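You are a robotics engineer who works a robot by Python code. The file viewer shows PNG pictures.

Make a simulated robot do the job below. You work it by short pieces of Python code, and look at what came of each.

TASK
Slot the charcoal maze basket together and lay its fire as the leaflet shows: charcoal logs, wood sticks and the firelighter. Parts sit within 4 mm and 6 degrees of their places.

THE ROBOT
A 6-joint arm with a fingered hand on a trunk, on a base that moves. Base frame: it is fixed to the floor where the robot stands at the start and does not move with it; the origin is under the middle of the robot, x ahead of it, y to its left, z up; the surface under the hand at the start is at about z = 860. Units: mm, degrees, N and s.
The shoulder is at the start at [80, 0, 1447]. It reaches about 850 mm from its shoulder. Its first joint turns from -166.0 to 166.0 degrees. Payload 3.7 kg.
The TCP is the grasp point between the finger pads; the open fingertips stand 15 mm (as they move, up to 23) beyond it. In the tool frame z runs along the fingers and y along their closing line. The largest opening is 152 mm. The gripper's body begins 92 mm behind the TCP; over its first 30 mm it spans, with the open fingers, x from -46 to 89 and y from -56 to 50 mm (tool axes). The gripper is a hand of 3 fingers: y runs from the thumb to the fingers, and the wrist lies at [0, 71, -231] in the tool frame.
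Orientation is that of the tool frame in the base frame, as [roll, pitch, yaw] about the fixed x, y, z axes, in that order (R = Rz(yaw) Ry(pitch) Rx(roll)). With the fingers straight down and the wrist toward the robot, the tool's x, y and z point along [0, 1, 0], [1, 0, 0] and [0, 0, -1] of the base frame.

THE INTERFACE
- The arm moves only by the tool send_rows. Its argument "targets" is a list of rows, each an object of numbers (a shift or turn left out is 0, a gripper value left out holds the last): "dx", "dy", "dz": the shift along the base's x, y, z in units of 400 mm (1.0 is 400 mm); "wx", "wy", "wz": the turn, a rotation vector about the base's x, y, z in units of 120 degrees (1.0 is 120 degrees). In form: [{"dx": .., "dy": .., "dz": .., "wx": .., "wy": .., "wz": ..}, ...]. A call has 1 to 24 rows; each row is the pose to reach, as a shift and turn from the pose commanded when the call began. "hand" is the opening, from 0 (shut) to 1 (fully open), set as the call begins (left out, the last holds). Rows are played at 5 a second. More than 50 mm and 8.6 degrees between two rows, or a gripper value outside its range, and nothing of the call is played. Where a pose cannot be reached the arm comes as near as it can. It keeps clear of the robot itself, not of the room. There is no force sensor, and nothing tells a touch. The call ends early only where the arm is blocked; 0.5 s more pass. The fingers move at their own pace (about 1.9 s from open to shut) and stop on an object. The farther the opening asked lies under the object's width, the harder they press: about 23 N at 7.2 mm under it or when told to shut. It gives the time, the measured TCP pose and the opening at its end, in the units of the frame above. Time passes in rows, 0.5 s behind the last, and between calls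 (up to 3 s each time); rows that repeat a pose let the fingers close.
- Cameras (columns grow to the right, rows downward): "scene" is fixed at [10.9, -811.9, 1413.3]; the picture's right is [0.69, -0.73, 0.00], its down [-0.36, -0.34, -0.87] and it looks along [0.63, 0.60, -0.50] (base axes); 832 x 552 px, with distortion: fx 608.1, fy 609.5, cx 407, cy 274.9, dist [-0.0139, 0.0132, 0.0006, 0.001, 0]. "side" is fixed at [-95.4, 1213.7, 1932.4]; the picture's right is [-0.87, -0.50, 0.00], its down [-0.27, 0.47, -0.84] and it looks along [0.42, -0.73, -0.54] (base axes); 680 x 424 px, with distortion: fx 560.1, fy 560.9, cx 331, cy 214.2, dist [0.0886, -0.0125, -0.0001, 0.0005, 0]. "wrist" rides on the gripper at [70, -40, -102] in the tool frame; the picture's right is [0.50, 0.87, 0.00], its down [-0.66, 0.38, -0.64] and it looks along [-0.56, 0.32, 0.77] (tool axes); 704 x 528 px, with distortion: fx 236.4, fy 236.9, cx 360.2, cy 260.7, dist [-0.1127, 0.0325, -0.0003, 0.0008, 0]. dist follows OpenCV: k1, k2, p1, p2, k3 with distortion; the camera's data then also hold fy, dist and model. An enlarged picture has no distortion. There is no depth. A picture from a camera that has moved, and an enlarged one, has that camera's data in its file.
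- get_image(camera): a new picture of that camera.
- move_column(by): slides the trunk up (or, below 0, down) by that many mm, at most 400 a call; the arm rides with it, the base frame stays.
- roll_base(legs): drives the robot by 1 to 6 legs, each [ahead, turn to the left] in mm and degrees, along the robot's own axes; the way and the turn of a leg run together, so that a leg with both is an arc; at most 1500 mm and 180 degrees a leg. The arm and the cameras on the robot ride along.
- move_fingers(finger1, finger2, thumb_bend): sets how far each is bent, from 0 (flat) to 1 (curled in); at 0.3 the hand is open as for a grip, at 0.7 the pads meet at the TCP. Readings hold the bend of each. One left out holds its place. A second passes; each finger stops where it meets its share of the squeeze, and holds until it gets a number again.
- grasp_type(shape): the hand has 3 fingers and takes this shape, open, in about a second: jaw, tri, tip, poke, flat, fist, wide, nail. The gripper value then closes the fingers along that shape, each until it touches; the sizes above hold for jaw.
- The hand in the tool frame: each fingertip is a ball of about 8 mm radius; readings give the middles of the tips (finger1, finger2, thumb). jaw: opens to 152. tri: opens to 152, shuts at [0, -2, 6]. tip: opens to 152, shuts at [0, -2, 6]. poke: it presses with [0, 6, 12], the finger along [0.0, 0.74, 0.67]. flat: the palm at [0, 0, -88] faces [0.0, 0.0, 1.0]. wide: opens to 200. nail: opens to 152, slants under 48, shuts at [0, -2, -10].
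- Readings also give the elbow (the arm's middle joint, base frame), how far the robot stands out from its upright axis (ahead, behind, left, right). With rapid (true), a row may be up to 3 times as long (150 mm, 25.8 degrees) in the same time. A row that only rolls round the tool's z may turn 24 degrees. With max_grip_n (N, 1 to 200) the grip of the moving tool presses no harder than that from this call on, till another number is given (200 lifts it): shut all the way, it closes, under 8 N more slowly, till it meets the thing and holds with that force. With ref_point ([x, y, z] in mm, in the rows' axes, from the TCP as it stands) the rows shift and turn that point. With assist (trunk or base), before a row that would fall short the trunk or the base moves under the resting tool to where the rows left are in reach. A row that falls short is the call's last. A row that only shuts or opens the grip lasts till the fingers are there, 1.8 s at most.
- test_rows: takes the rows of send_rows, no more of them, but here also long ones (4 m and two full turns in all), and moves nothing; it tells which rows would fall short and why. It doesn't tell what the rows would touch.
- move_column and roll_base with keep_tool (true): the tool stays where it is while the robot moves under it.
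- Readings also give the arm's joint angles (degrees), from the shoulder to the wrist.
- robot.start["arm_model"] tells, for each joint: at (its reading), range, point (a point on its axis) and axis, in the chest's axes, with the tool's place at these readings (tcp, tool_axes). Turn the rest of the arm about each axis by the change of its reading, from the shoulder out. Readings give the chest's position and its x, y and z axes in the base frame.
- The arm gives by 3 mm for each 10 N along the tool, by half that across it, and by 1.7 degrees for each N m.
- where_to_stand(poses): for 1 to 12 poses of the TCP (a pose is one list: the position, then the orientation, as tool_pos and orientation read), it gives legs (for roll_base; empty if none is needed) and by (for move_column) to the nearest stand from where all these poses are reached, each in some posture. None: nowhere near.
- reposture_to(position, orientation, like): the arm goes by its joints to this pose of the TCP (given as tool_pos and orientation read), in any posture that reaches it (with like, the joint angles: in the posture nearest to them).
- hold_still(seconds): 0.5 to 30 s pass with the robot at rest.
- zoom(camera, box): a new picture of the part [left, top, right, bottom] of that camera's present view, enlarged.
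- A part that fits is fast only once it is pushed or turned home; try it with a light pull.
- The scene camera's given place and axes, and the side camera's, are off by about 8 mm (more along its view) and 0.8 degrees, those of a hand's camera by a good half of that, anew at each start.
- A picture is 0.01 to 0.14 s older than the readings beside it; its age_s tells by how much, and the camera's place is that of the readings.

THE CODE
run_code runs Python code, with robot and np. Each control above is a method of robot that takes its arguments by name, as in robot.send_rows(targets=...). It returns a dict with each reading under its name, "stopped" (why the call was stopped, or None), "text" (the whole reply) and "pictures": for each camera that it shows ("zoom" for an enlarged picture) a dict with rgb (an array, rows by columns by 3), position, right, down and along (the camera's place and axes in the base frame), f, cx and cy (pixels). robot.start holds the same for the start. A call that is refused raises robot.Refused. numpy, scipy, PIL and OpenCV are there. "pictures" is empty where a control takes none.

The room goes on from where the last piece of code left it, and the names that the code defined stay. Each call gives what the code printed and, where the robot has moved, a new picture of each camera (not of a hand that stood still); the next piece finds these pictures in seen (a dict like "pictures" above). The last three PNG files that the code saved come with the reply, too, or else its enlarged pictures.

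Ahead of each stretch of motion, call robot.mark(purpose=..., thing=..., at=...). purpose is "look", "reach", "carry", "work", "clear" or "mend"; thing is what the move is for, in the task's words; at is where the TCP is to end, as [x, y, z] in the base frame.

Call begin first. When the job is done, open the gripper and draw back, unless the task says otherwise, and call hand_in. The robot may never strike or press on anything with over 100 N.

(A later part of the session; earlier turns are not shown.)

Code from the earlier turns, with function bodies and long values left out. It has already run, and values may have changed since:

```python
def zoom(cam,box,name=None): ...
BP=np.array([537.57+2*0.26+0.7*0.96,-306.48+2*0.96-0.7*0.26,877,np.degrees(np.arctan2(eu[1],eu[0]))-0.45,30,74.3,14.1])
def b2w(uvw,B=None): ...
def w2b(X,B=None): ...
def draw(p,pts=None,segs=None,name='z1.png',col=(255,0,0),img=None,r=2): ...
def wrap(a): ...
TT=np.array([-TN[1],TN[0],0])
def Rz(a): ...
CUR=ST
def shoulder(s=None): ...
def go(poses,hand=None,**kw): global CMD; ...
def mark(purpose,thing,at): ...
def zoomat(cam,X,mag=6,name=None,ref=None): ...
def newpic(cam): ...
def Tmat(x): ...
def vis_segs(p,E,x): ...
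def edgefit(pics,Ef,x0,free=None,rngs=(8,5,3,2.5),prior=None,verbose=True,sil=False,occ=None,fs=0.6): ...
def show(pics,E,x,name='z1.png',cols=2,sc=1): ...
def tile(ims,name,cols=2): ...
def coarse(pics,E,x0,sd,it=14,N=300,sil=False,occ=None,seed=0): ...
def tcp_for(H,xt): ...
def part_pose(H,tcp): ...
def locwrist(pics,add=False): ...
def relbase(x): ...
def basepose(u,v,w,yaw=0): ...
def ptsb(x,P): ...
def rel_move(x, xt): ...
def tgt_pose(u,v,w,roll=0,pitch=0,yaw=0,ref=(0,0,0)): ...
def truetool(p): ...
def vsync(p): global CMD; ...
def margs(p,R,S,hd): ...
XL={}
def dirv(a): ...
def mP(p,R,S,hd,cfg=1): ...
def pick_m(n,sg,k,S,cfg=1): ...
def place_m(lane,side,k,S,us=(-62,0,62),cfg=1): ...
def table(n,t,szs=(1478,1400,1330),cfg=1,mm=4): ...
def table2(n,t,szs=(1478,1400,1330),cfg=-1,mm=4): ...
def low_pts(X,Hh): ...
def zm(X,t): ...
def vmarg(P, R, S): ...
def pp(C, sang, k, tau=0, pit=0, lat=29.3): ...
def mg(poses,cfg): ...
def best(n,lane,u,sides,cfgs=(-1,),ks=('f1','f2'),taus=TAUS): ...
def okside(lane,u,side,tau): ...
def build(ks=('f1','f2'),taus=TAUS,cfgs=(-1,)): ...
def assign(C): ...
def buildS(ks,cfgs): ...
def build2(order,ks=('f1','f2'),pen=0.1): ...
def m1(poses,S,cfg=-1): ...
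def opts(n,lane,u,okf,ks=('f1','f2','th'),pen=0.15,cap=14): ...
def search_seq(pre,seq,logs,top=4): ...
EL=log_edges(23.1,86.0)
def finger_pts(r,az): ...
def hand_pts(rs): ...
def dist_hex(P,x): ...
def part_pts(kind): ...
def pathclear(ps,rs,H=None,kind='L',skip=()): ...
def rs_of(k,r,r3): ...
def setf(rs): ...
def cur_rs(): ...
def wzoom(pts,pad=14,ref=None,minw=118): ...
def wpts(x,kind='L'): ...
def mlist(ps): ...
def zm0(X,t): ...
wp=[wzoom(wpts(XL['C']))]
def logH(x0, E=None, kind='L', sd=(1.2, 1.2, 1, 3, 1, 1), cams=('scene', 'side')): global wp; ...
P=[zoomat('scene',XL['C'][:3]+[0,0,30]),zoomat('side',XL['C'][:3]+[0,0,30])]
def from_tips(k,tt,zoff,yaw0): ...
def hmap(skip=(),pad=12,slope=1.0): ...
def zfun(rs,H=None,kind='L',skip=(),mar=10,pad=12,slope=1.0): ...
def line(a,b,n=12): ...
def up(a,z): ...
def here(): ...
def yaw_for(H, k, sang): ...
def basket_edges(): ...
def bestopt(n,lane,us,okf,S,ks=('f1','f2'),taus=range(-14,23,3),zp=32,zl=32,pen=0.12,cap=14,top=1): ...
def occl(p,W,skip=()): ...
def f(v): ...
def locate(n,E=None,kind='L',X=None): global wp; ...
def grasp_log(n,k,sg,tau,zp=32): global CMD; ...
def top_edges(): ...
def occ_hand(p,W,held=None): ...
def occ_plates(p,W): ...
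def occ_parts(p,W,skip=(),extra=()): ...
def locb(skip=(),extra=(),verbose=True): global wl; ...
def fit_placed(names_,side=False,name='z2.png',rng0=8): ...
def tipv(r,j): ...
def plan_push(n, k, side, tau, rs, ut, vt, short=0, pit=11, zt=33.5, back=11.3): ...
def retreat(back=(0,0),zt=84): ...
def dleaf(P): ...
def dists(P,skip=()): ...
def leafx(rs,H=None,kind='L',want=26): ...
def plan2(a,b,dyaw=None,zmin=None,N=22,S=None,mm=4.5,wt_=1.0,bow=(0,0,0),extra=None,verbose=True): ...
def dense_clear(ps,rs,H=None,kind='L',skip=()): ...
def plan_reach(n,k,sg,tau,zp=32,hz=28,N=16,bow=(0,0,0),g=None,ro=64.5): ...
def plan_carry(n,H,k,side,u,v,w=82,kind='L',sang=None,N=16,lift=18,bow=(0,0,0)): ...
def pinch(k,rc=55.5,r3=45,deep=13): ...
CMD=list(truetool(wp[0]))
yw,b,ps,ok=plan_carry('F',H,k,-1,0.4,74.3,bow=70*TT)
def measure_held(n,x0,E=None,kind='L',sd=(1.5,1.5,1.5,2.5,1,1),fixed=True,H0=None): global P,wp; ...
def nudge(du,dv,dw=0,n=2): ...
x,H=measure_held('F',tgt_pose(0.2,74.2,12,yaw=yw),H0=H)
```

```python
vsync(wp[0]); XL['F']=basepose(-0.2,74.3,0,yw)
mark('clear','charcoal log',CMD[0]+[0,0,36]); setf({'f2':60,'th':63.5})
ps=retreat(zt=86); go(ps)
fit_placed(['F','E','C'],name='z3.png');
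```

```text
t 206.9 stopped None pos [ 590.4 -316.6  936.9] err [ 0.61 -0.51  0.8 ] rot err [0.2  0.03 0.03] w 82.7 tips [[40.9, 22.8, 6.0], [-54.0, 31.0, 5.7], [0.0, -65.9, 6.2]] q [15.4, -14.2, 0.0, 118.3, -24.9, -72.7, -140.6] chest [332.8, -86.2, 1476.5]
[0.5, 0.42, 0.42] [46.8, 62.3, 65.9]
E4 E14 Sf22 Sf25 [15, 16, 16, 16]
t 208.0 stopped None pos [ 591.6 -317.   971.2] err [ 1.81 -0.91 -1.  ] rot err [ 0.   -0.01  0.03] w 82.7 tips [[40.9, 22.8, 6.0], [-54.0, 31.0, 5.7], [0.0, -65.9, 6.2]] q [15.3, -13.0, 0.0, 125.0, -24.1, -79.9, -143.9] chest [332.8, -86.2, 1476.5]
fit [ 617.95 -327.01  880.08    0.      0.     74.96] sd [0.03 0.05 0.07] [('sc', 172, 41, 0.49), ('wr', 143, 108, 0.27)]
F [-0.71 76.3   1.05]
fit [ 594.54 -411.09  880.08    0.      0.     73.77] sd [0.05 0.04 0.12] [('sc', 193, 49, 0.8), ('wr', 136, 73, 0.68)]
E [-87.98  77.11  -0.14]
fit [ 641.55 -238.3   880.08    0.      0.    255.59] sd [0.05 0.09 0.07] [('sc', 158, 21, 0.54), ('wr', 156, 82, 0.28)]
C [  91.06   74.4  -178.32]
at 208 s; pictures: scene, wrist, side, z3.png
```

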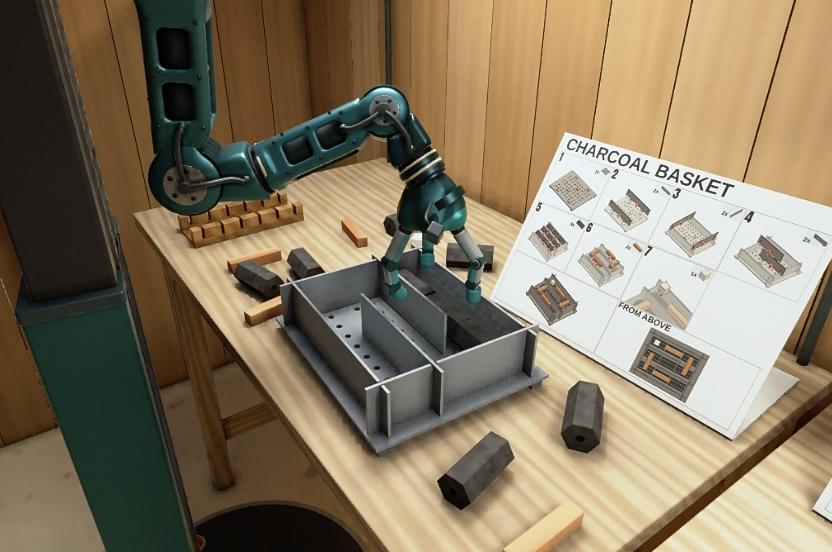

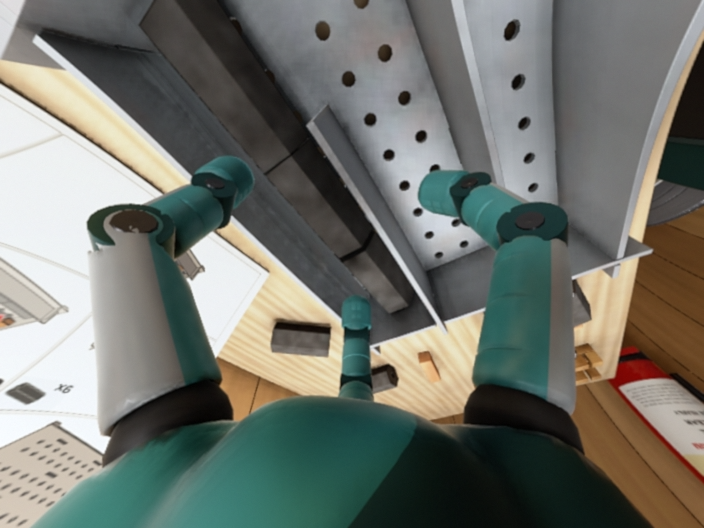

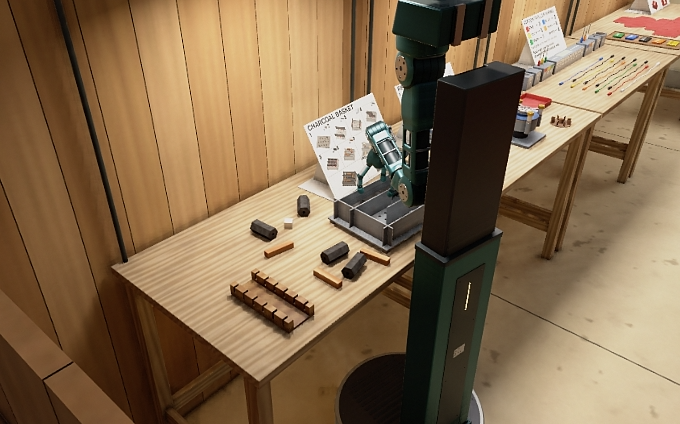

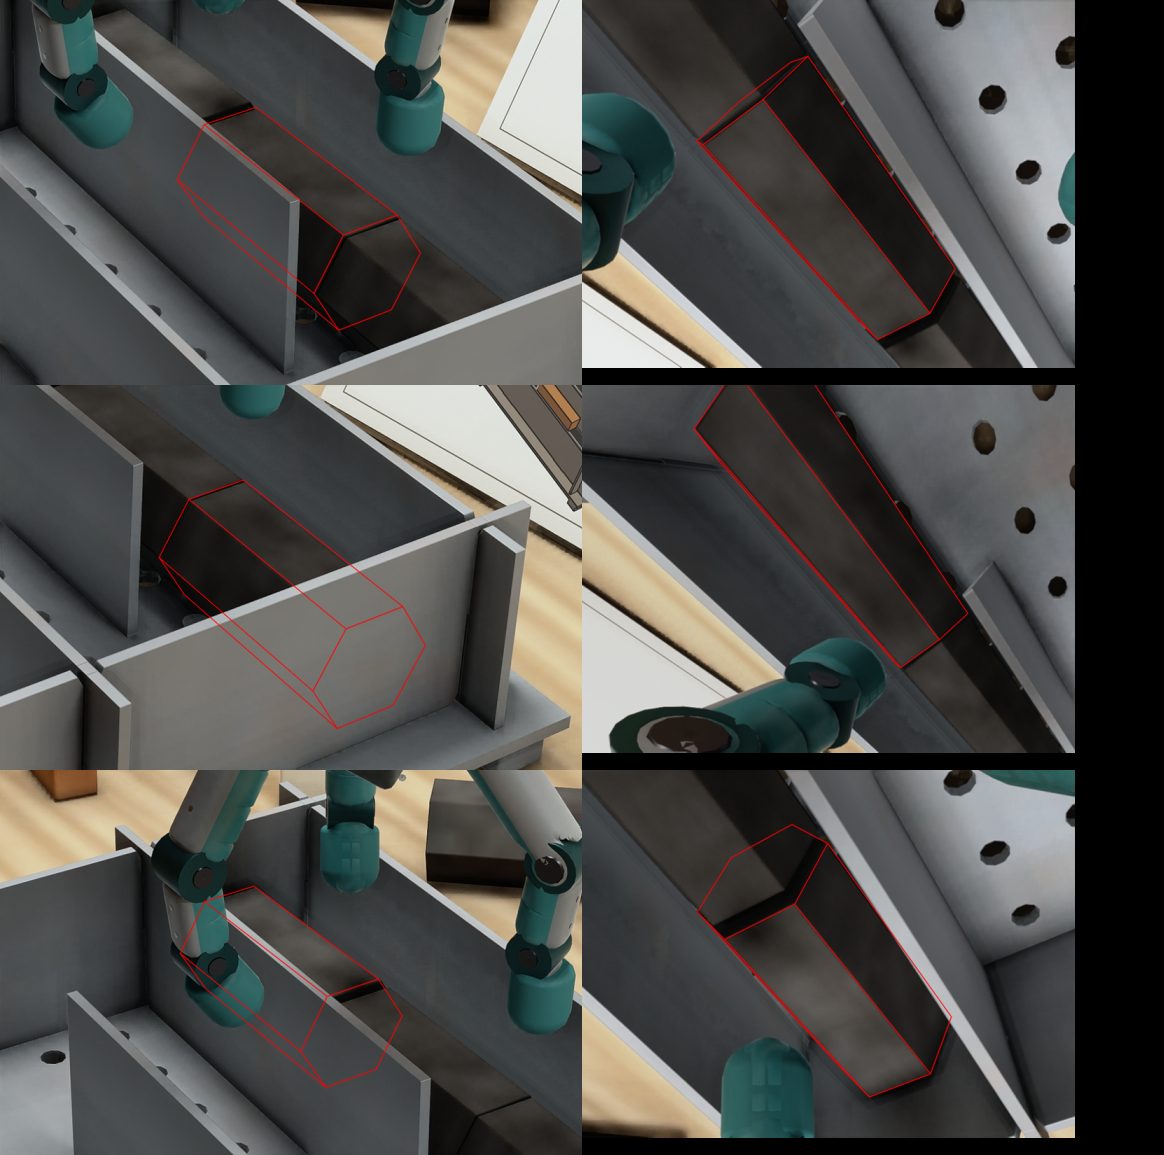

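```python
def gam(p,g=0.55):
    q=dict(p); q['rgb']=(255*(p['rgb']/255.)**g).astype(np.uint8)
    for k_ in list(q):
        if k_ not in ('rgb','position','right','down','along','f','cx','cy','cam','dc','R0','dist','fy'): q.pop(k_)
    return q
wl2=[zoom('wrist',b_) for b_ in ([300,0,600,225],[330,60,530,210],[380,130,560,265])]; dch=locwrist(wl2); dce=locb(verbose=True); print(dch,dce); ref=newpic('wrist'); ims=[]
for n in 'EFC':
    oc=lambda p,W:occ_hand(p,W)|occ_plates(p,W)|occ_parts(p,W,(n,))
    s_=gam(zoomat('scene',XL[n][:3]+[0,0,30])); xs=edgefit([s_],lambda y:EL,XL[n],free=[0,1,5],rngs=(6,4,2.5),occ=oc,verbose=False); o=[relbase(xs)[[0,1,5]]]
    for dc in (dch,dce):
        w=gam(wzoom(wpts(XL[n]),ref=ref)); w['dc']=dc; xw=edgefit([w],lambda y:EL,XL[n],free=[0,1,5],rngs=(6,4,2.5),occ=oc,verbose=False); o.append(relbase(xw)[[0,1,5]])
    print(n,o); ims.append(draw(s_,None,vis_segs(s_,EL,xs),name=None))
tile(ims[:2],'z1.png')
```

```text
holes [13, 6, 6] dc [ 1.02 -1.38 -0.49  0.15  0.04 -0.  ] rms px 0.23
fit [ 535.33 -371.14 1075.15    0.06    0.05   -0.08] sd [0.1  0.1  0.04 0.02 0.04 0.01] [('wr', 206, 135, 0.35), ('wr', 259, 185, 0.4), ('wr', 319, 147, 0.46), ('wr', 42, 27, 0.75), ('wr', 222, 82, 0.43)]
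[ 1.02 -1.38 -0.49  0.15  0.04 -0.  ] [ 1.85 -1.52 -0.03  0.01 -0.01 -0.11]
E [array([-88.19,  76.84,  -0.3 ]), array([-88.45,  77.39,  -0.4 ]), array([-87.97,  77.2 ,  -0.32])]
F [array([-1.86, 76.49,  0.87]), array([-1.53, 76.51,  1.01]), array([-0.72, 76.25,  1.03])]
C [array([  89.41,   74.67, -178.35]), array([  90.01,   74.68, -178.3 ]), array([  90.72,   74.34, -178.26])]
at 208 s; pictures: z1.png
```

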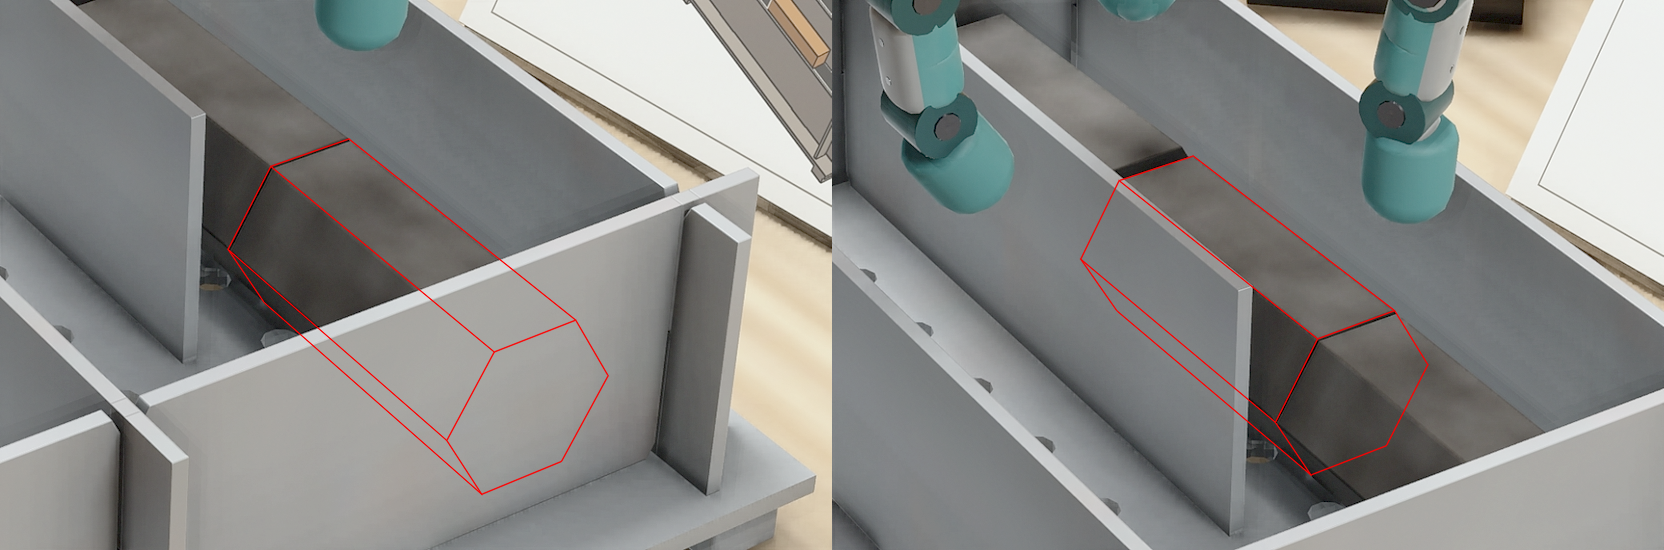

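```python
XL['E']=basepose(-88.7,77.0,0,-0.3); XL['F']=basepose(-1.7,76.4,0,1); XL['C']=basepose(89.6,74.6,0,181.7)
print(bestopt('G',0,(66,),lambda s,t:s==-1 or t>=17,shoulder()[0],taus=range(0,23,2),top=4))
vsync(wl[0])
g,ps,ok=plan_reach('G','f1',90,14,bow=40*TT)
for tau_ in (10,14):
    for z in (32,114):
        q=pp(b2w([66,0,z]),BP[3]+90,'f1',tau_); print(tau_,z,margs(*q,*shoulder())[0].round(0),pathclear([q],rs_of('f1',55.5,45)))
```

```text
[(7.1, 'f1', 90, -1, 12, 8, 8), (7.0, 'f1', 90, -1, 14, 8, 10), (6.5, 'f1', 90, -1, 16, 8, 8), (5.8, 'f1', 90, -1, 10, 8, 7)]
plan dyaw 50 max tilt 14.0 min margin 9.6 len 254 nfev 13 cost 2.4
10 [17, 19, 22, 23, 20, 17, 14, 11, 10, 9, 12]
D116 Sf15 Sf16 Ep16 Ep16 Sf18 Sf17 G24 G17 le15 G5
10 32 [ 31.  42. 124.  25. 163.   7.] Ep5
10 114 [ 15.  32. 159.   8. 163.  10.] Ep40
14 32 [ 26.  40. 120.  26. 162.  10.] Ep5
14 114 [ 10.  29. 155.  10. 162.  13.] Ep40
at 208 s; pictures: none, as the robot has not moved
```

```python
assert ok
mark('reach','charcoal log',g[0]); go(ps,hand=(64.5-8)/76)
k='f1'; x,H=grasp_log('G',k,90,14,zp=31.5)
CMD=list(truetool(wp[0]))
yw,b,ps,ok=plan_carry('G',H,k,-1,63,-0.5,bow=30*TT)
print(pathclear([up(b,-z) for z in range(0,83,10)],cur_rs(),None,skip=('G',)),mlist([up(b,-82)]))
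if ok:
    mark('carry','charcoal log',b[0]); go(ps)
    x,H=measure_held('G',tgt_pose(63,-0.5,82,yaw=yw))
```

```text
t 210.3 stopped None pos [ 812.1 -224.4  932.9] err [ 1.17 -2.09 -0.09] rot err [-0.11  0.48 -0.07] w 107.6 tips [[56.5, 32.9, 5.9], [-56.2, 31.6, 6.0], [0.1, -64.4, 6.7]] q [-16.2, 16.3, 0.0, 82.6, -21.6, -71.6, -162.3] chest [332.9, -86.2, 1476.5]
fit [ 835.02 -207.01  859.64    0.08    0.72  123.59] sd [0.06 0.11 0.15 0.11 0.14 0.06] [('wr', 200, 169, 0.15)]
seen-known [ 1.61  0.39 -0.45  0.08  0.72  0.06] true-CMD [ 0.12 -0.58  0.02]
t 211.5 stopped None pos [ 811.9 -223.5  904.8] err [ 0.39 -1.54  0.47] rot err [ 0.21 -0.    0.33] w 107.6 tips [[56.5, 32.9, 5.9], [-56.2, 31.6, 6.0], [0.1, -64.4, 6.7]] q [-16.0, 16.0, 0.0, 77.1, -21.7, -65.8, -160.6] chest [332.8, -86.1, 1476.5]
t 212.4 stopped None pos [ 812.1 -223.6  904.8] err [ 0.59 -1.64  0.47] rot err [ 0.17 -0.09  0.36] w 76.5 tips [[41.4, 23.8, 7.5], [-46.8, 27.4, 7.1], [-0.1, -58.4, 6.0]] q [-16.0, 16.0, 0.0, 77.2, -21.8, -65.7, -160.6] chest [332.9, -86.2, 1476.5]
[0.5, 0.46, 0.45] [47.8, 54.2, 58.4]
fit [ 834.49 -209.18  859.83   -0.03    0.11  125.14] sd [0.09 0.09 0.14 0.15 0.15 0.06] [('wr', 172, 127, 0.12)]
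tips in log [[4.1, 73.4, 49.4], [49.8, -0.1, 32.0], [-47.9, -0.6, 32.2]] moved [ 1.08 -1.78 -0.25 -0.03  0.11  1.54]
plan dyaw -51 max tilt 13.9 min margin 8.6 len 306 nfev 17 cost 3.0
0 12 [11, 10, 13, 16, 19, 16, 11, 9, 8, 8, 9, 9]
ta1 ta8 le19 Ep28 Ep27 Ep13 Ep15 Ep19 D017 D014 D015 D022
Ep41 Ep32 Ep24 Ep17 Ep13 Ep10 Ep8 Ep7 Ep6 [10]
t 215.2 stopped None pos [ 536.3 -236.8 1007.2] err [-2.09 -2.37 -0.12] rot err [-0.17  0.37  0.08] w 75.6 tips [[40.6, 22.7, 6.7], [-46.8, 27.4, 7.1], [-0.1, -58.4, 6.0]] q [-1.3, -16.5, 0.0, 136.4, -34.7, -105.5, -142.1] chest [332.7, -86.2, 1476.5]
fit [ 560.71 -244.71  962.36   -0.16    0.42   73.41] sd [0.08 0.08 0.12 0.12 0.13 0.07] [('wr', 207, 154, 0.2)]
scene says [0.41 0.47]
rel [62.5  -1.5  82.28 -0.16  0.42 -0.5 ] centre [ 62.64  -1.56 102.28] dc [ 1.9 -1.1  1.  -0.1 -0.  -0.1] true-CMD [-1.38 -0.53  0.58] tips in part [[2.3, 72.1, 50.4], [49.1, 0.3, 32.5], [-48.6, -0.8, 32.4]]
at 215 s; pictures: scene, wrist, side, z2.png, z1.png
```

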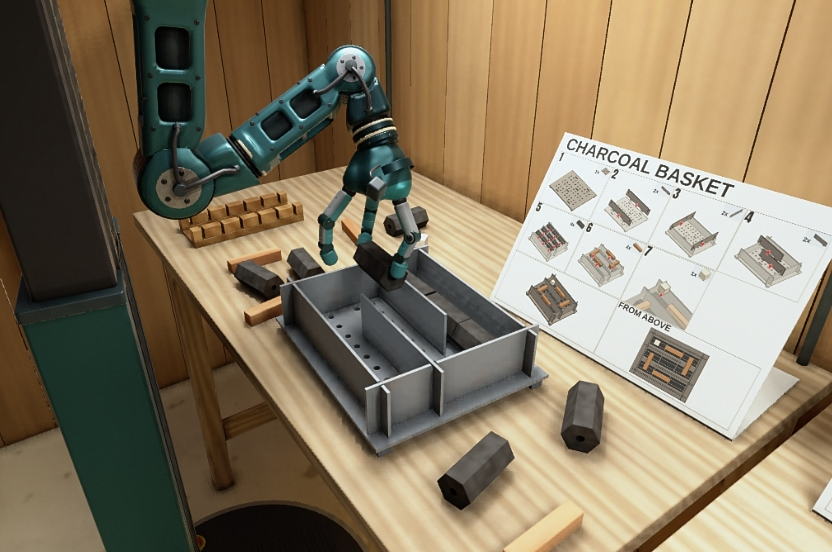

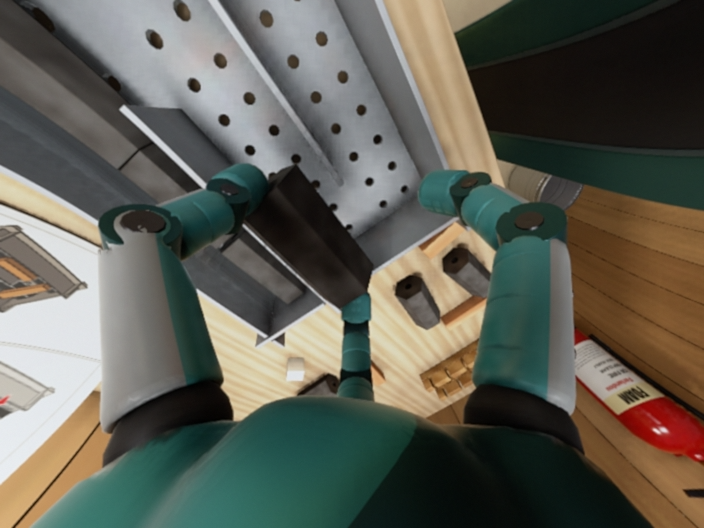

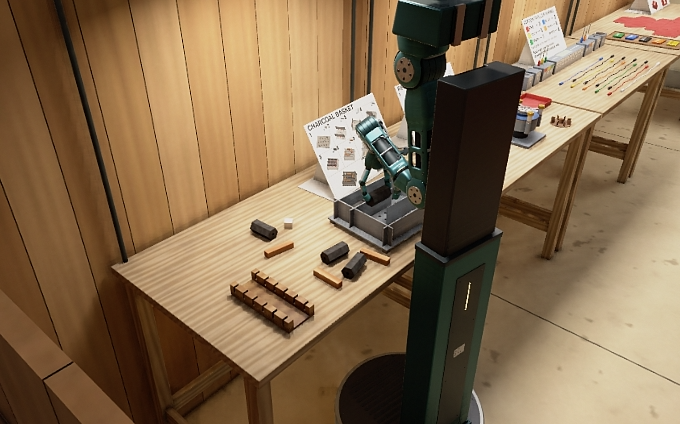

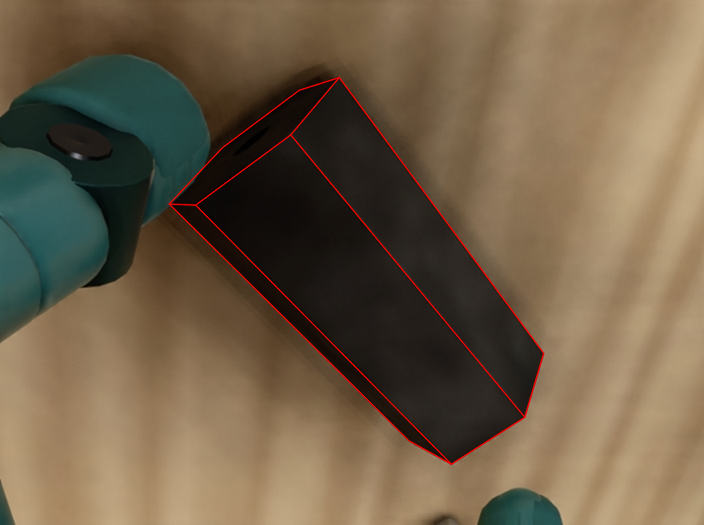

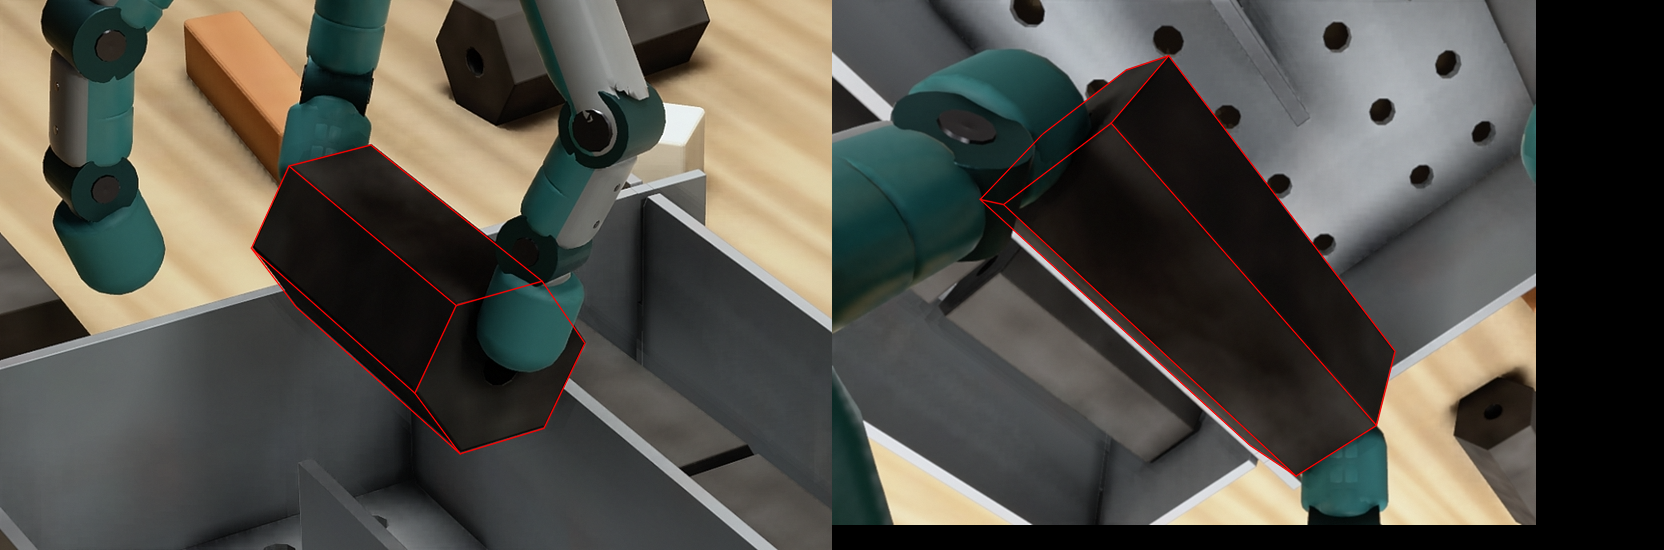

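```python
def shift_to(x,u,v,w,yw,fr=(0.6,1,),rot=True):
    # small final move; only the yaw is corrected
    c=ptsb(x,[(0,0,20)])[0]; d=b2w([u,v,w+20])-b2w(c); dy=wrap(BP[3]+yw-x[5]) if rot else 0; a=here(); C=b2w(c); dy=0 if abs(dy)<0.8 else dy
    go([(C+Rz(dy*t)@(a[0]-C)+d*[min(1,t*1.7),min(1,t*1.7),t],Rz(dy*t)@a[1]) for t in fr])
mark('carry','charcoal log',tcp_for(H,tgt_pose(63,-0.7,0,yaw=yw))[0])
go([rel_move(x,tgt_pose(62.5,-0.8,w,yaw=yw)) for w in (74,56,34,16,7,4)])
x,H=measure_held('G',tgt_pose(62.5,-0.8,4,yaw=yw),H0=H)
c=ptsb(x,[(0,0,20)])[0]; shift_to(x,min(c[0],64),-0.8,-0.8,yw)
x,H=measure_held('G',tgt_pose(63,-0.8,0,yaw=yw),H0=H)
```

```text
t 216.7 stopped None pos [ 538.9 -237.5  928.8] err [-0.11 -2.33 -0.34] rot err [-0.12  0.34 -0.02] w 75.6 tips [[40.6, 22.7, 6.7], [-46.8, 27.4, 7.1], [-0.1, -58.4, 6.0]] q [-0.2, -19.1, 0.0, 120.7, -32.3, -89.8, -133.3] chest [332.7, -86.2, 1476.5]
fit [ 562.05 -245.86  883.22    0.21   -0.04   73.96] sd [0.09 0.09 0.14 0.18 0.13 0.08] [('wr', 171, 120, 0.2)]
scene says [-0.05  0.3 ]
rel [61.77  0.1   3.14  0.21 -0.04  0.05] centre [61.76  0.18 23.14] dc [ 1.4 -0.6  0.2  0.1 -0.1 -0.1] true-CMD [-0.5  -1.58 -0.51] tips in part [[2.2, 72.1, 50.1], [49.2, 0.4, 32.2], [-48.5, -1.0, 32.0]]
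t 217.3 stopped None pos [ 538.5 -235.6  925.3] err [ 0.43 -0.7   0.1 ] rot err [0.12 0.2  0.04] w 75.6 tips [[40.6, 22.7, 6.7], [-46.8, 27.4, 7.1], [-0.1, -58.4, 6.0]] q [-0.4, -19.4, 0.0, 120.2, -32.4, -89.2, -132.6] chest [332.8, -86.2, 1476.5]
fit [ 561.65 -245.31  880.21    0.23   -0.04   73.91] sd [0.1  0.07 0.12 0.19 0.11 0.08] [('wr', 172, 116, 0.22)]
scene says [0.07 0.17]
rel [62.19 -0.43  0.13  0.23 -0.04  0.  ] centre [62.17 -0.35 20.13] dc [ 1.6 -1.5  0.3 -0.   0.  -0. ] true-CMD [ 0.01 -1.29  0.39] tips in part [[2.2, 72.1, 50.0], [49.2, 0.5, 32.3], [-48.5, -1.0, 32.0]]
at 217 s; pictures: scene, wrist, side, z1.png
```

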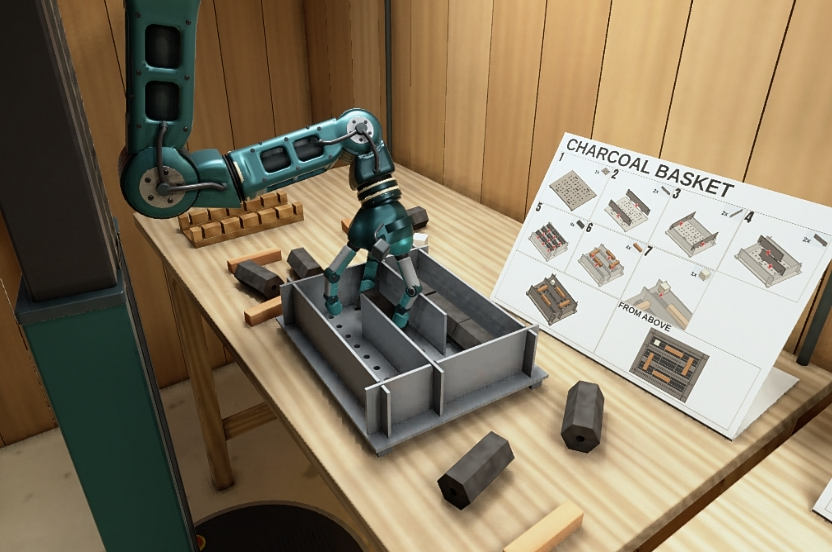

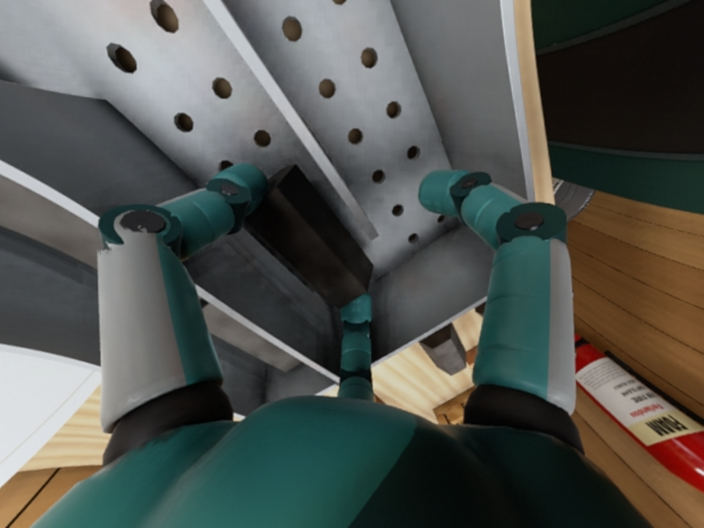

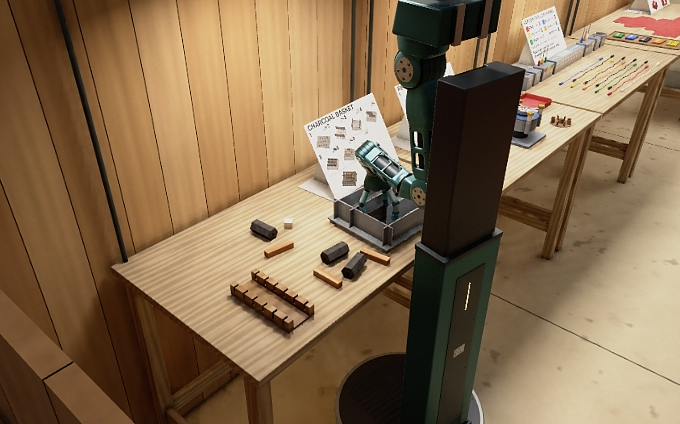

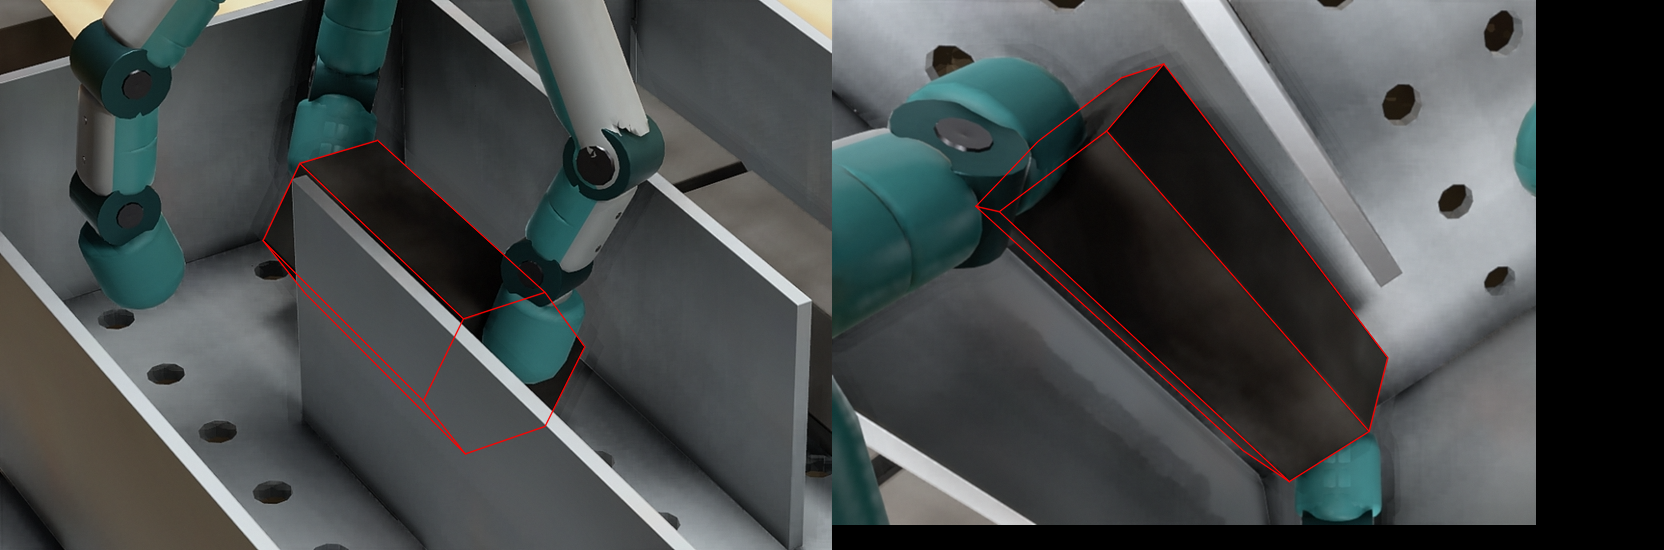

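```python
vsync(wp[0]); XL['G']=np.r_[x[:2],BP[2],0,0,x[5]]
mark('clear','charcoal log',CMD[0]+[0,0,50]); setf({'f2':58.5,'th':62.5})
ps=retreat(zt=84); go(ps)
fit_placed(['G'],name='z3.png'); vsync(wl[0])
print(bestopt('D',0,(-64,-14),lambda s,t:s==-1 or t>=15,shoulder()[0],taus=range(0,25,2),top=4))
g,ps,ok=plan_reach('D','f2',90,18)
for u in (-64,-47,-14):
    for z in (33,114):
        q=pp(b2w([u,0,z]),BP[3]-90,'f2',18); print(u,z,margs(*q,*shoulder())[0].round(0),pathclear([q],rs_of('f2',55.5,45),skip=('G',)))
```

```text
t 218.5 stopped None pos [ 538.1 -235.3  925.4] err [ 0.02  0.88 -0.19] rot err [ 0.17  0.01 -0.01] w 81.6 tips [[40.6, 22.7, 6.7], [-50.7, 28.5, 6.5], [0.1, -64.1, 6.5]] q [-0.4, -19.5, 0.0, 120.3, -32.4, -89.2, -132.6] chest [332.7, -86.2, 1476.5]
[0.5, 0.44, 0.43] [46.5, 58.2, 64.1]
G2 Ep6 Ep10 Ep16 [10, 10, 11, 12]
t 219.8 stopped None pos [ 539.  -236.5  977.7] err [ 0.92 -0.32 -0.53] rot err [ 0.1  -0.11  0.01] w 81.5 tips [[40.6, 22.7, 6.7], [-50.7, 28.5, 6.5], [0.1, -64.1, 6.5]] q [-0.6, -17.6, 0.0, 130.4, -32.9, -99.3, -138.9] chest [332.9, -86.2, 1476.5]
fit [ 561.8  -245.8   880.08    0.      0.     74.57] sd [0.03 0.04 0.07] [('sc', 137, 72, 0.63), ('wr', 207, 181, 0.26)]
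G [61.76 -0.15  0.66]
[(9.4, 'f2', 90, 1, 20, 37, 11), (9.3, 'f2', 90, 1, 18, 36, 11), (7.9, 'f2', 90, 1, 22, 38, 10), (7.6, 'f2', 90, 1, 16, 35, 9)]
plan dyaw 37 max tilt 18.0 min margin 7.7 len 424 nfev 15 cost 3.7
14 [12, 11, 8, 7, 8, 10, 14, 18, 24, 30, 37, 42, 45, 45, 36]
Ep8 Ep11 D013 D023 Ep17 Sf14 Sf29 Sf66 FL52 FL46 D30 D15 D14 D14 D10
-64 33 [ 32.  76. 108.  32. 130.  18.] Em7
-64 114 [ 15.  67. 140.  17. 130.  21.] Em41
-47 33 [ 30.  79. 111.  31. 134.  16.] E8
-47 114 [ 14.  70. 143.  16. 134.  20.] D047
-14 33 [ 27.  86. 116.  28. 142.  13.] F8
-14 114 [ 11.  76. 149.  13. 142.  17.] D047
at 220 s; pictures: scene, wrist, side, z3.png
```

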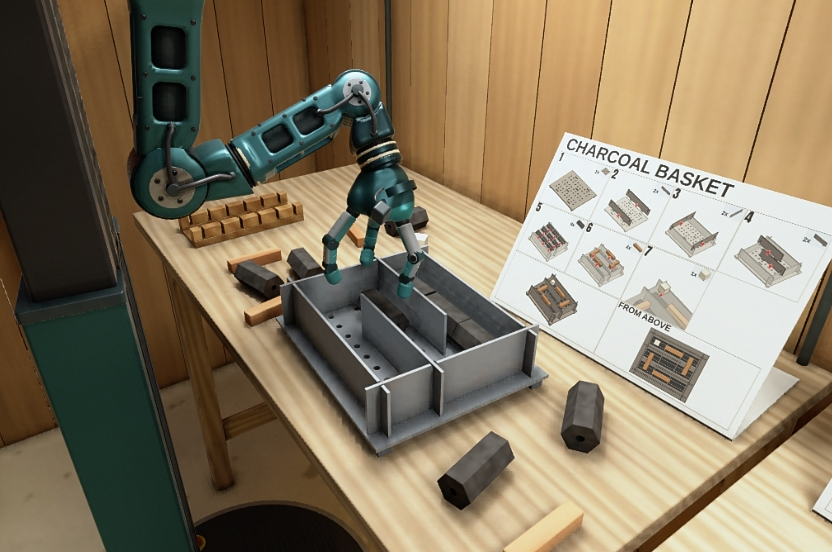

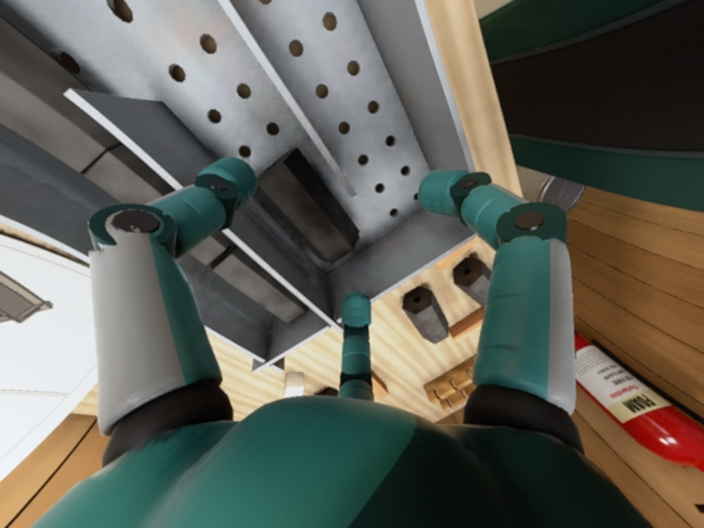

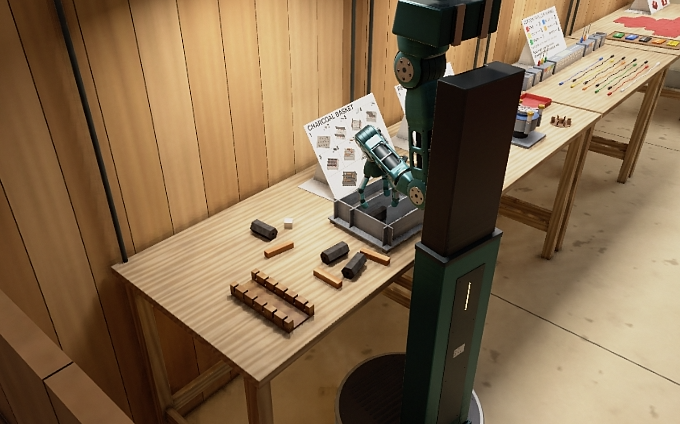

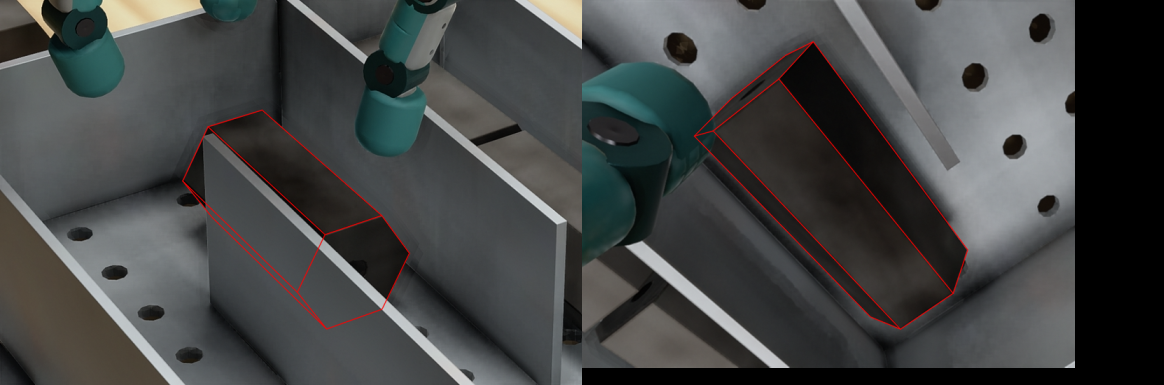

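```python
assert ok
mark('reach','charcoal log',g[0]); go(ps,hand=(64.5-8)/76)
k='f2'; x,H=grasp_log('D',k,90,18,zp=31.5)
CMD=list(truetool(wp[0]))
yw,b,ps,ok=plan_carry('D',H,k,1,-52,0)
print(pathclear([up(b,-z) for z in range(0,83,10)],cur_rs(),None,skip=('D',)),mlist([up(b,-82)]))
if ok:
    mark('carry','charcoal log',b[0]); go(ps)
    x,H=measure_held('D',tgt_pose(-52,0,82,yaw=yw))
```

```text
t 223.0 stopped None pos [869.2  12.2 936.3] err [-3.32 -0.51  1.45] rot err [ 0.31  0.08 -0.14] w 108.7 tips [[56.6, 31.8, 6.6], [-56.1, 32.0, 6.3], [-0.1, -65.1, 6.1]] q [-37.1, 19.3, 0.0, 78.3, -18.0, -68.6, -118.0] chest [332.7, -86.2, 1476.5]
fit [869.16 -12.96 860.18  -0.28  -0.01  -9.34] sd [0.05 0.07 0.07 0.12 0.1  0.07] [('wr', 167, 158, 0.09)]
seen-known [ 0.85 -0.    0.1  -0.28 -0.01 -0.01] true-CMD [-2.61  2.55  1.42]
t 224.1 stopped None pos [873.6   9.7 905.7] err [ 1.18 -2.35 -0.43] rot err [0.29 0.22 0.3 ] w 108.7 tips [[56.6, 31.8, 6.6], [-56.1, 32.0, 6.3], [-0.1, -65.1, 6.1]] q [-36.3, 20.2, 0.0, 70.3, -18.3, -61.5, -116.9] chest [332.9, -86.1, 1476.5]
t 225.0 stopped None pos [873.6   9.8 905.9] err [ 1.18 -2.25 -0.23] rot err [0.23 0.15 0.27] w 82.0 tips [[45.9, 26.8, 6.2], [-40.6, 23.2, 5.8], [0.2, -59.0, 5.7]] q [-36.4, 20.1, 0.0, 70.4, -18.4, -61.4, -116.9] chest [332.8, -86.1, 1476.5]
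[0.46, 0.5, 0.44] [53.2, 46.8, 59.0]
fit [873.26 -12.14 859.51  -0.39   0.26 -10.89] sd [0.07 0.07 0.05 0.1  0.18 0.15] [('wr', 194, 187, 0.08)]
tips in log [[-48.2, -2.1, 31.6], [-4.2, 68.6, 55.3], [49.0, -2.3, 31.5]] moved [ 4.95  0.82 -0.57 -0.39  0.26 -1.55]
plan dyaw -95 max tilt 18.4 min margin 7.9 len 505 nfev 10 cost 8.3
180 18 [37, 41, 42, 35, 28, 22, 17, 13, 10, 8, 7, 8, 9, 11, 13, 14, 14, 15]
ta0 ta7 ta20 FL17 FL19 FL31 FL47 Sf25 Sf11 Ep12 Ep15 Ep17 D017 D016 D016 D016 D021 D024
Em45 Em38 Em31 Em27 D121 D117 D113 D19 D15 [15]
t 229.0 stopped None pos [ 553.1 -360.5 1009.6] err [ 0.34 -1.92  1.5 ] rot err [ 0.43  0.02 -0.02] w 82.5 tips [[46.9, 26.9, 6.6], [-40.6, 23.2, 5.8], [0.2, -58.5, 5.9]] q [32.3, -10.8, 0.0, 131.7, -28.0, -99.0, -104.9] chest [332.8, -86.4, 1476.5]
fit [ 529.58 -356.5   962.48   -1.81   -0.79 -107.03] sd [0.1  0.11 0.07 0.15 0.28 0.26] [('wr', 204, 121, 0.47)]
scene says [-0.53  0.49]
rel [-53.53  -0.43  82.39  -1.81  -0.79 179.06] centre [-53.27   0.21 102.38] dc [-0.1 -2.2  0.3 -0.2  0.2 -0. ] true-CMD [-0.19 -1.54  0.8 ] tips in part [[-48.3, -4.1, 32.2], [-4.8, 67.4, 58.0], [49.0, -1.2, 30.7]]
at 229 s; pictures: scene, wrist, side, z2.png, z1.png
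```

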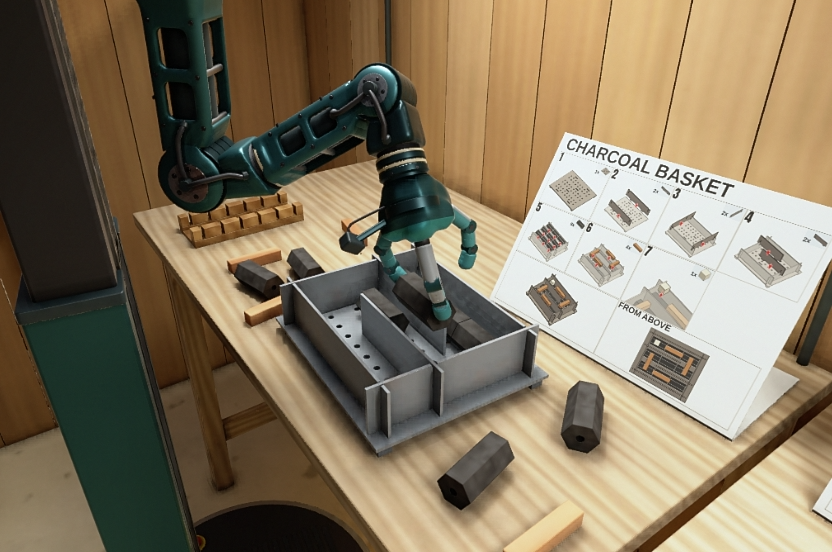

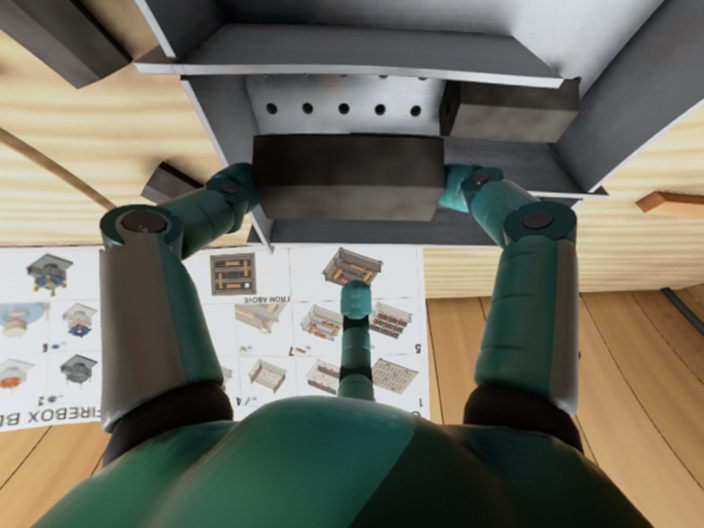

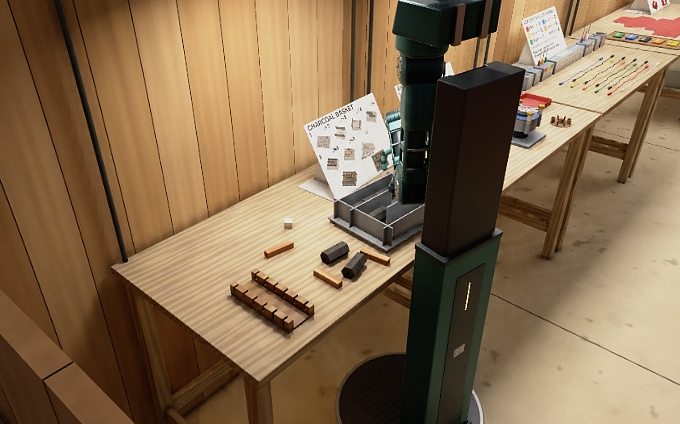

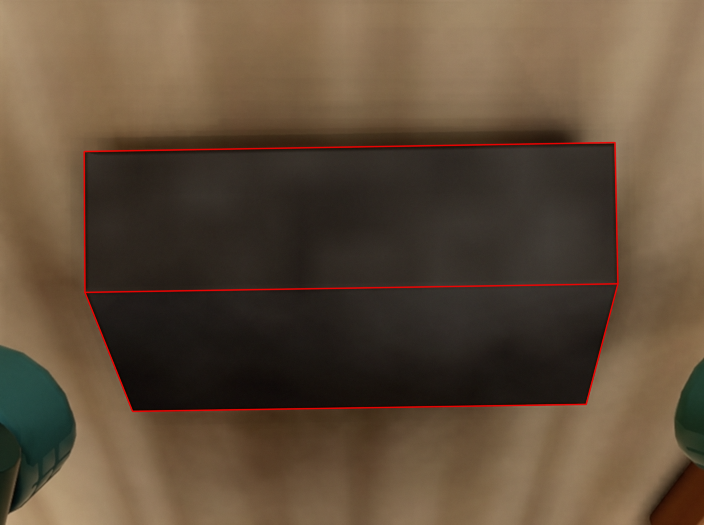

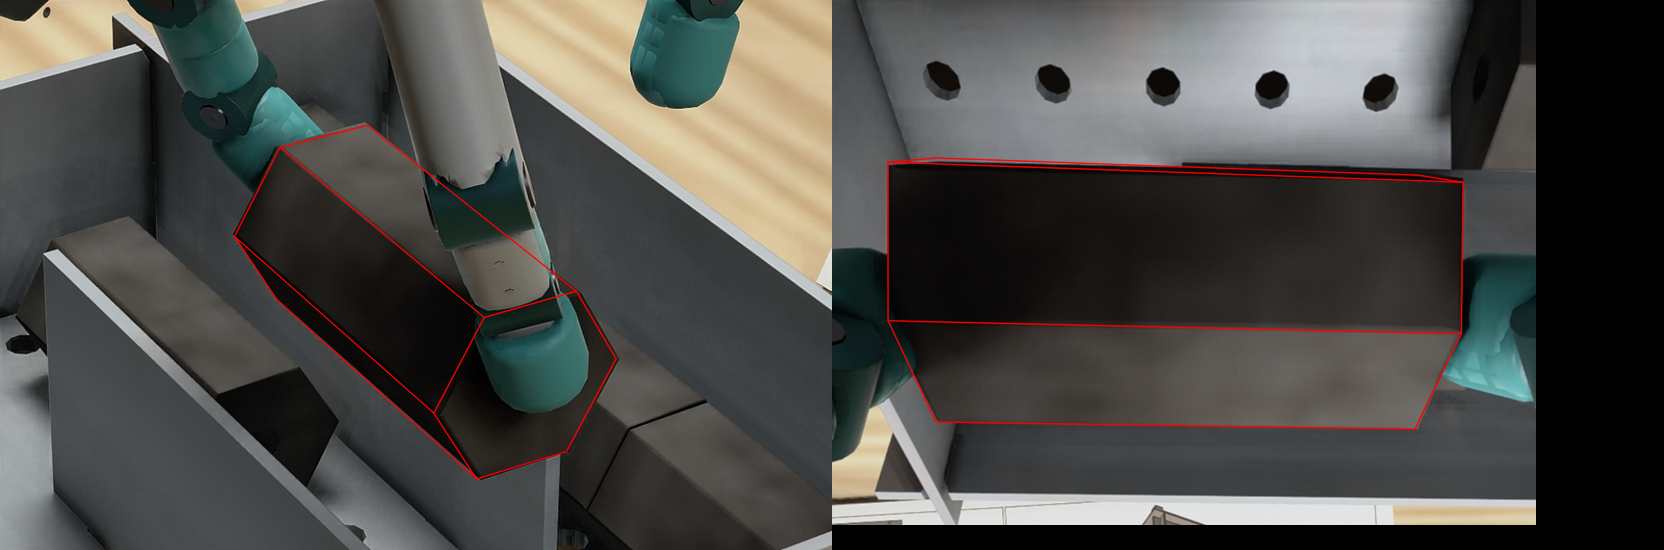

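```python
Rp,tp=Tmat(tgt_pose(-52,0,82,yaw=yw)); H=(b[1].T@Rp,(tp-b[0])@b[1])
x=part_pose(H,truetool(wp[0])); print(relbase(x)); fit_placed(['G'])
way=[(-52,3,74),(-51,4,56),(-50,4.5,34),(-49,4.5,16),(-47.5,4.5,7),(-42,4.5,4.5),(-34,4.5,4.5),(-26,4.5,4.5),(-19.5,4.5,4.5),(-16,4.5,4.5)]
ps=[rel_move(x,tgt_pose(u,v,w,yaw=yw)) for u,v,w in way]
print(pathclear(ps,cur_rs(),H,skip=('D',)),mlist(ps))
mark('work','charcoal log',ps[-1][0]); go(ps)
XL['G']=basepose(87,0,0,0.5)
x,H2=measure_held('D',tgt_pose(-16,4.5,4.5,yaw=yw),H0=H); XL['D']=x.copy(); fit_placed(['G']);
```

```text
[ -53.32    0.32   82.75    0.08    0.4  -179.71]
fit [ 561.72 -245.49  880.08    0.      0.     74.3 ] sd [0.03 0.04 0.06] [('sc', 137, 44, 0.99), ('wr', 200, 115, 0.46)]
G [62.03 -0.32  0.39]
D016 D08 D06 D07 G5 G-1 G-7 G-8 G-8 G-8 [16, 17, 16, 15, 15, 14, 13, 13, 12, 12]
t 231.3 stopped None pos [ 565.1 -325.4  931.4] err [-2.15 -1.7   1.61] rot err [-0.1  -0.1  -0.13] w 82.5 tips [[45.6, 27.7, 6.5], [-40.6, 23.2, 5.8], [0.2, -58.5, 5.9]] q [22.3, -17.9, 0.0, 119.7, -31.5, -86.6, -86.9] chest [332.7, -86.4, 1476.5]
fit [ 541.5  -322.41  885.43   -1.7    -0.47 -106.07] sd [0.18 0.1  0.12 0.15 0.2  0.19] [('wr', 214, 107, 0.09)]
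scene says [0.36 0.34]
rel [ -17.48    1.58    5.34   -1.7    -0.47 -179.98] centre [-17.32   2.17  25.34] dc [-0.9 -1.2  0.7 -0.1  0.3 -0. ] true-CMD [-2.66 -2.27  1.98] tips in part [[-48.7, -1.3, 31.8], [-3.8, 67.7, 57.8], [48.8, -2.3, 31.6]]
fit [ 570.33 -223.11  880.08    0.      0.     71.24] sd [0.06 0.06 0.15] [('sc', 131, 16, 1.12), ('wr', 200, 68, 0.2)]
G [85.92  1.76 -2.67]
at 231 s; pictures: scene, wrist, side, z1.png, z2.png
```

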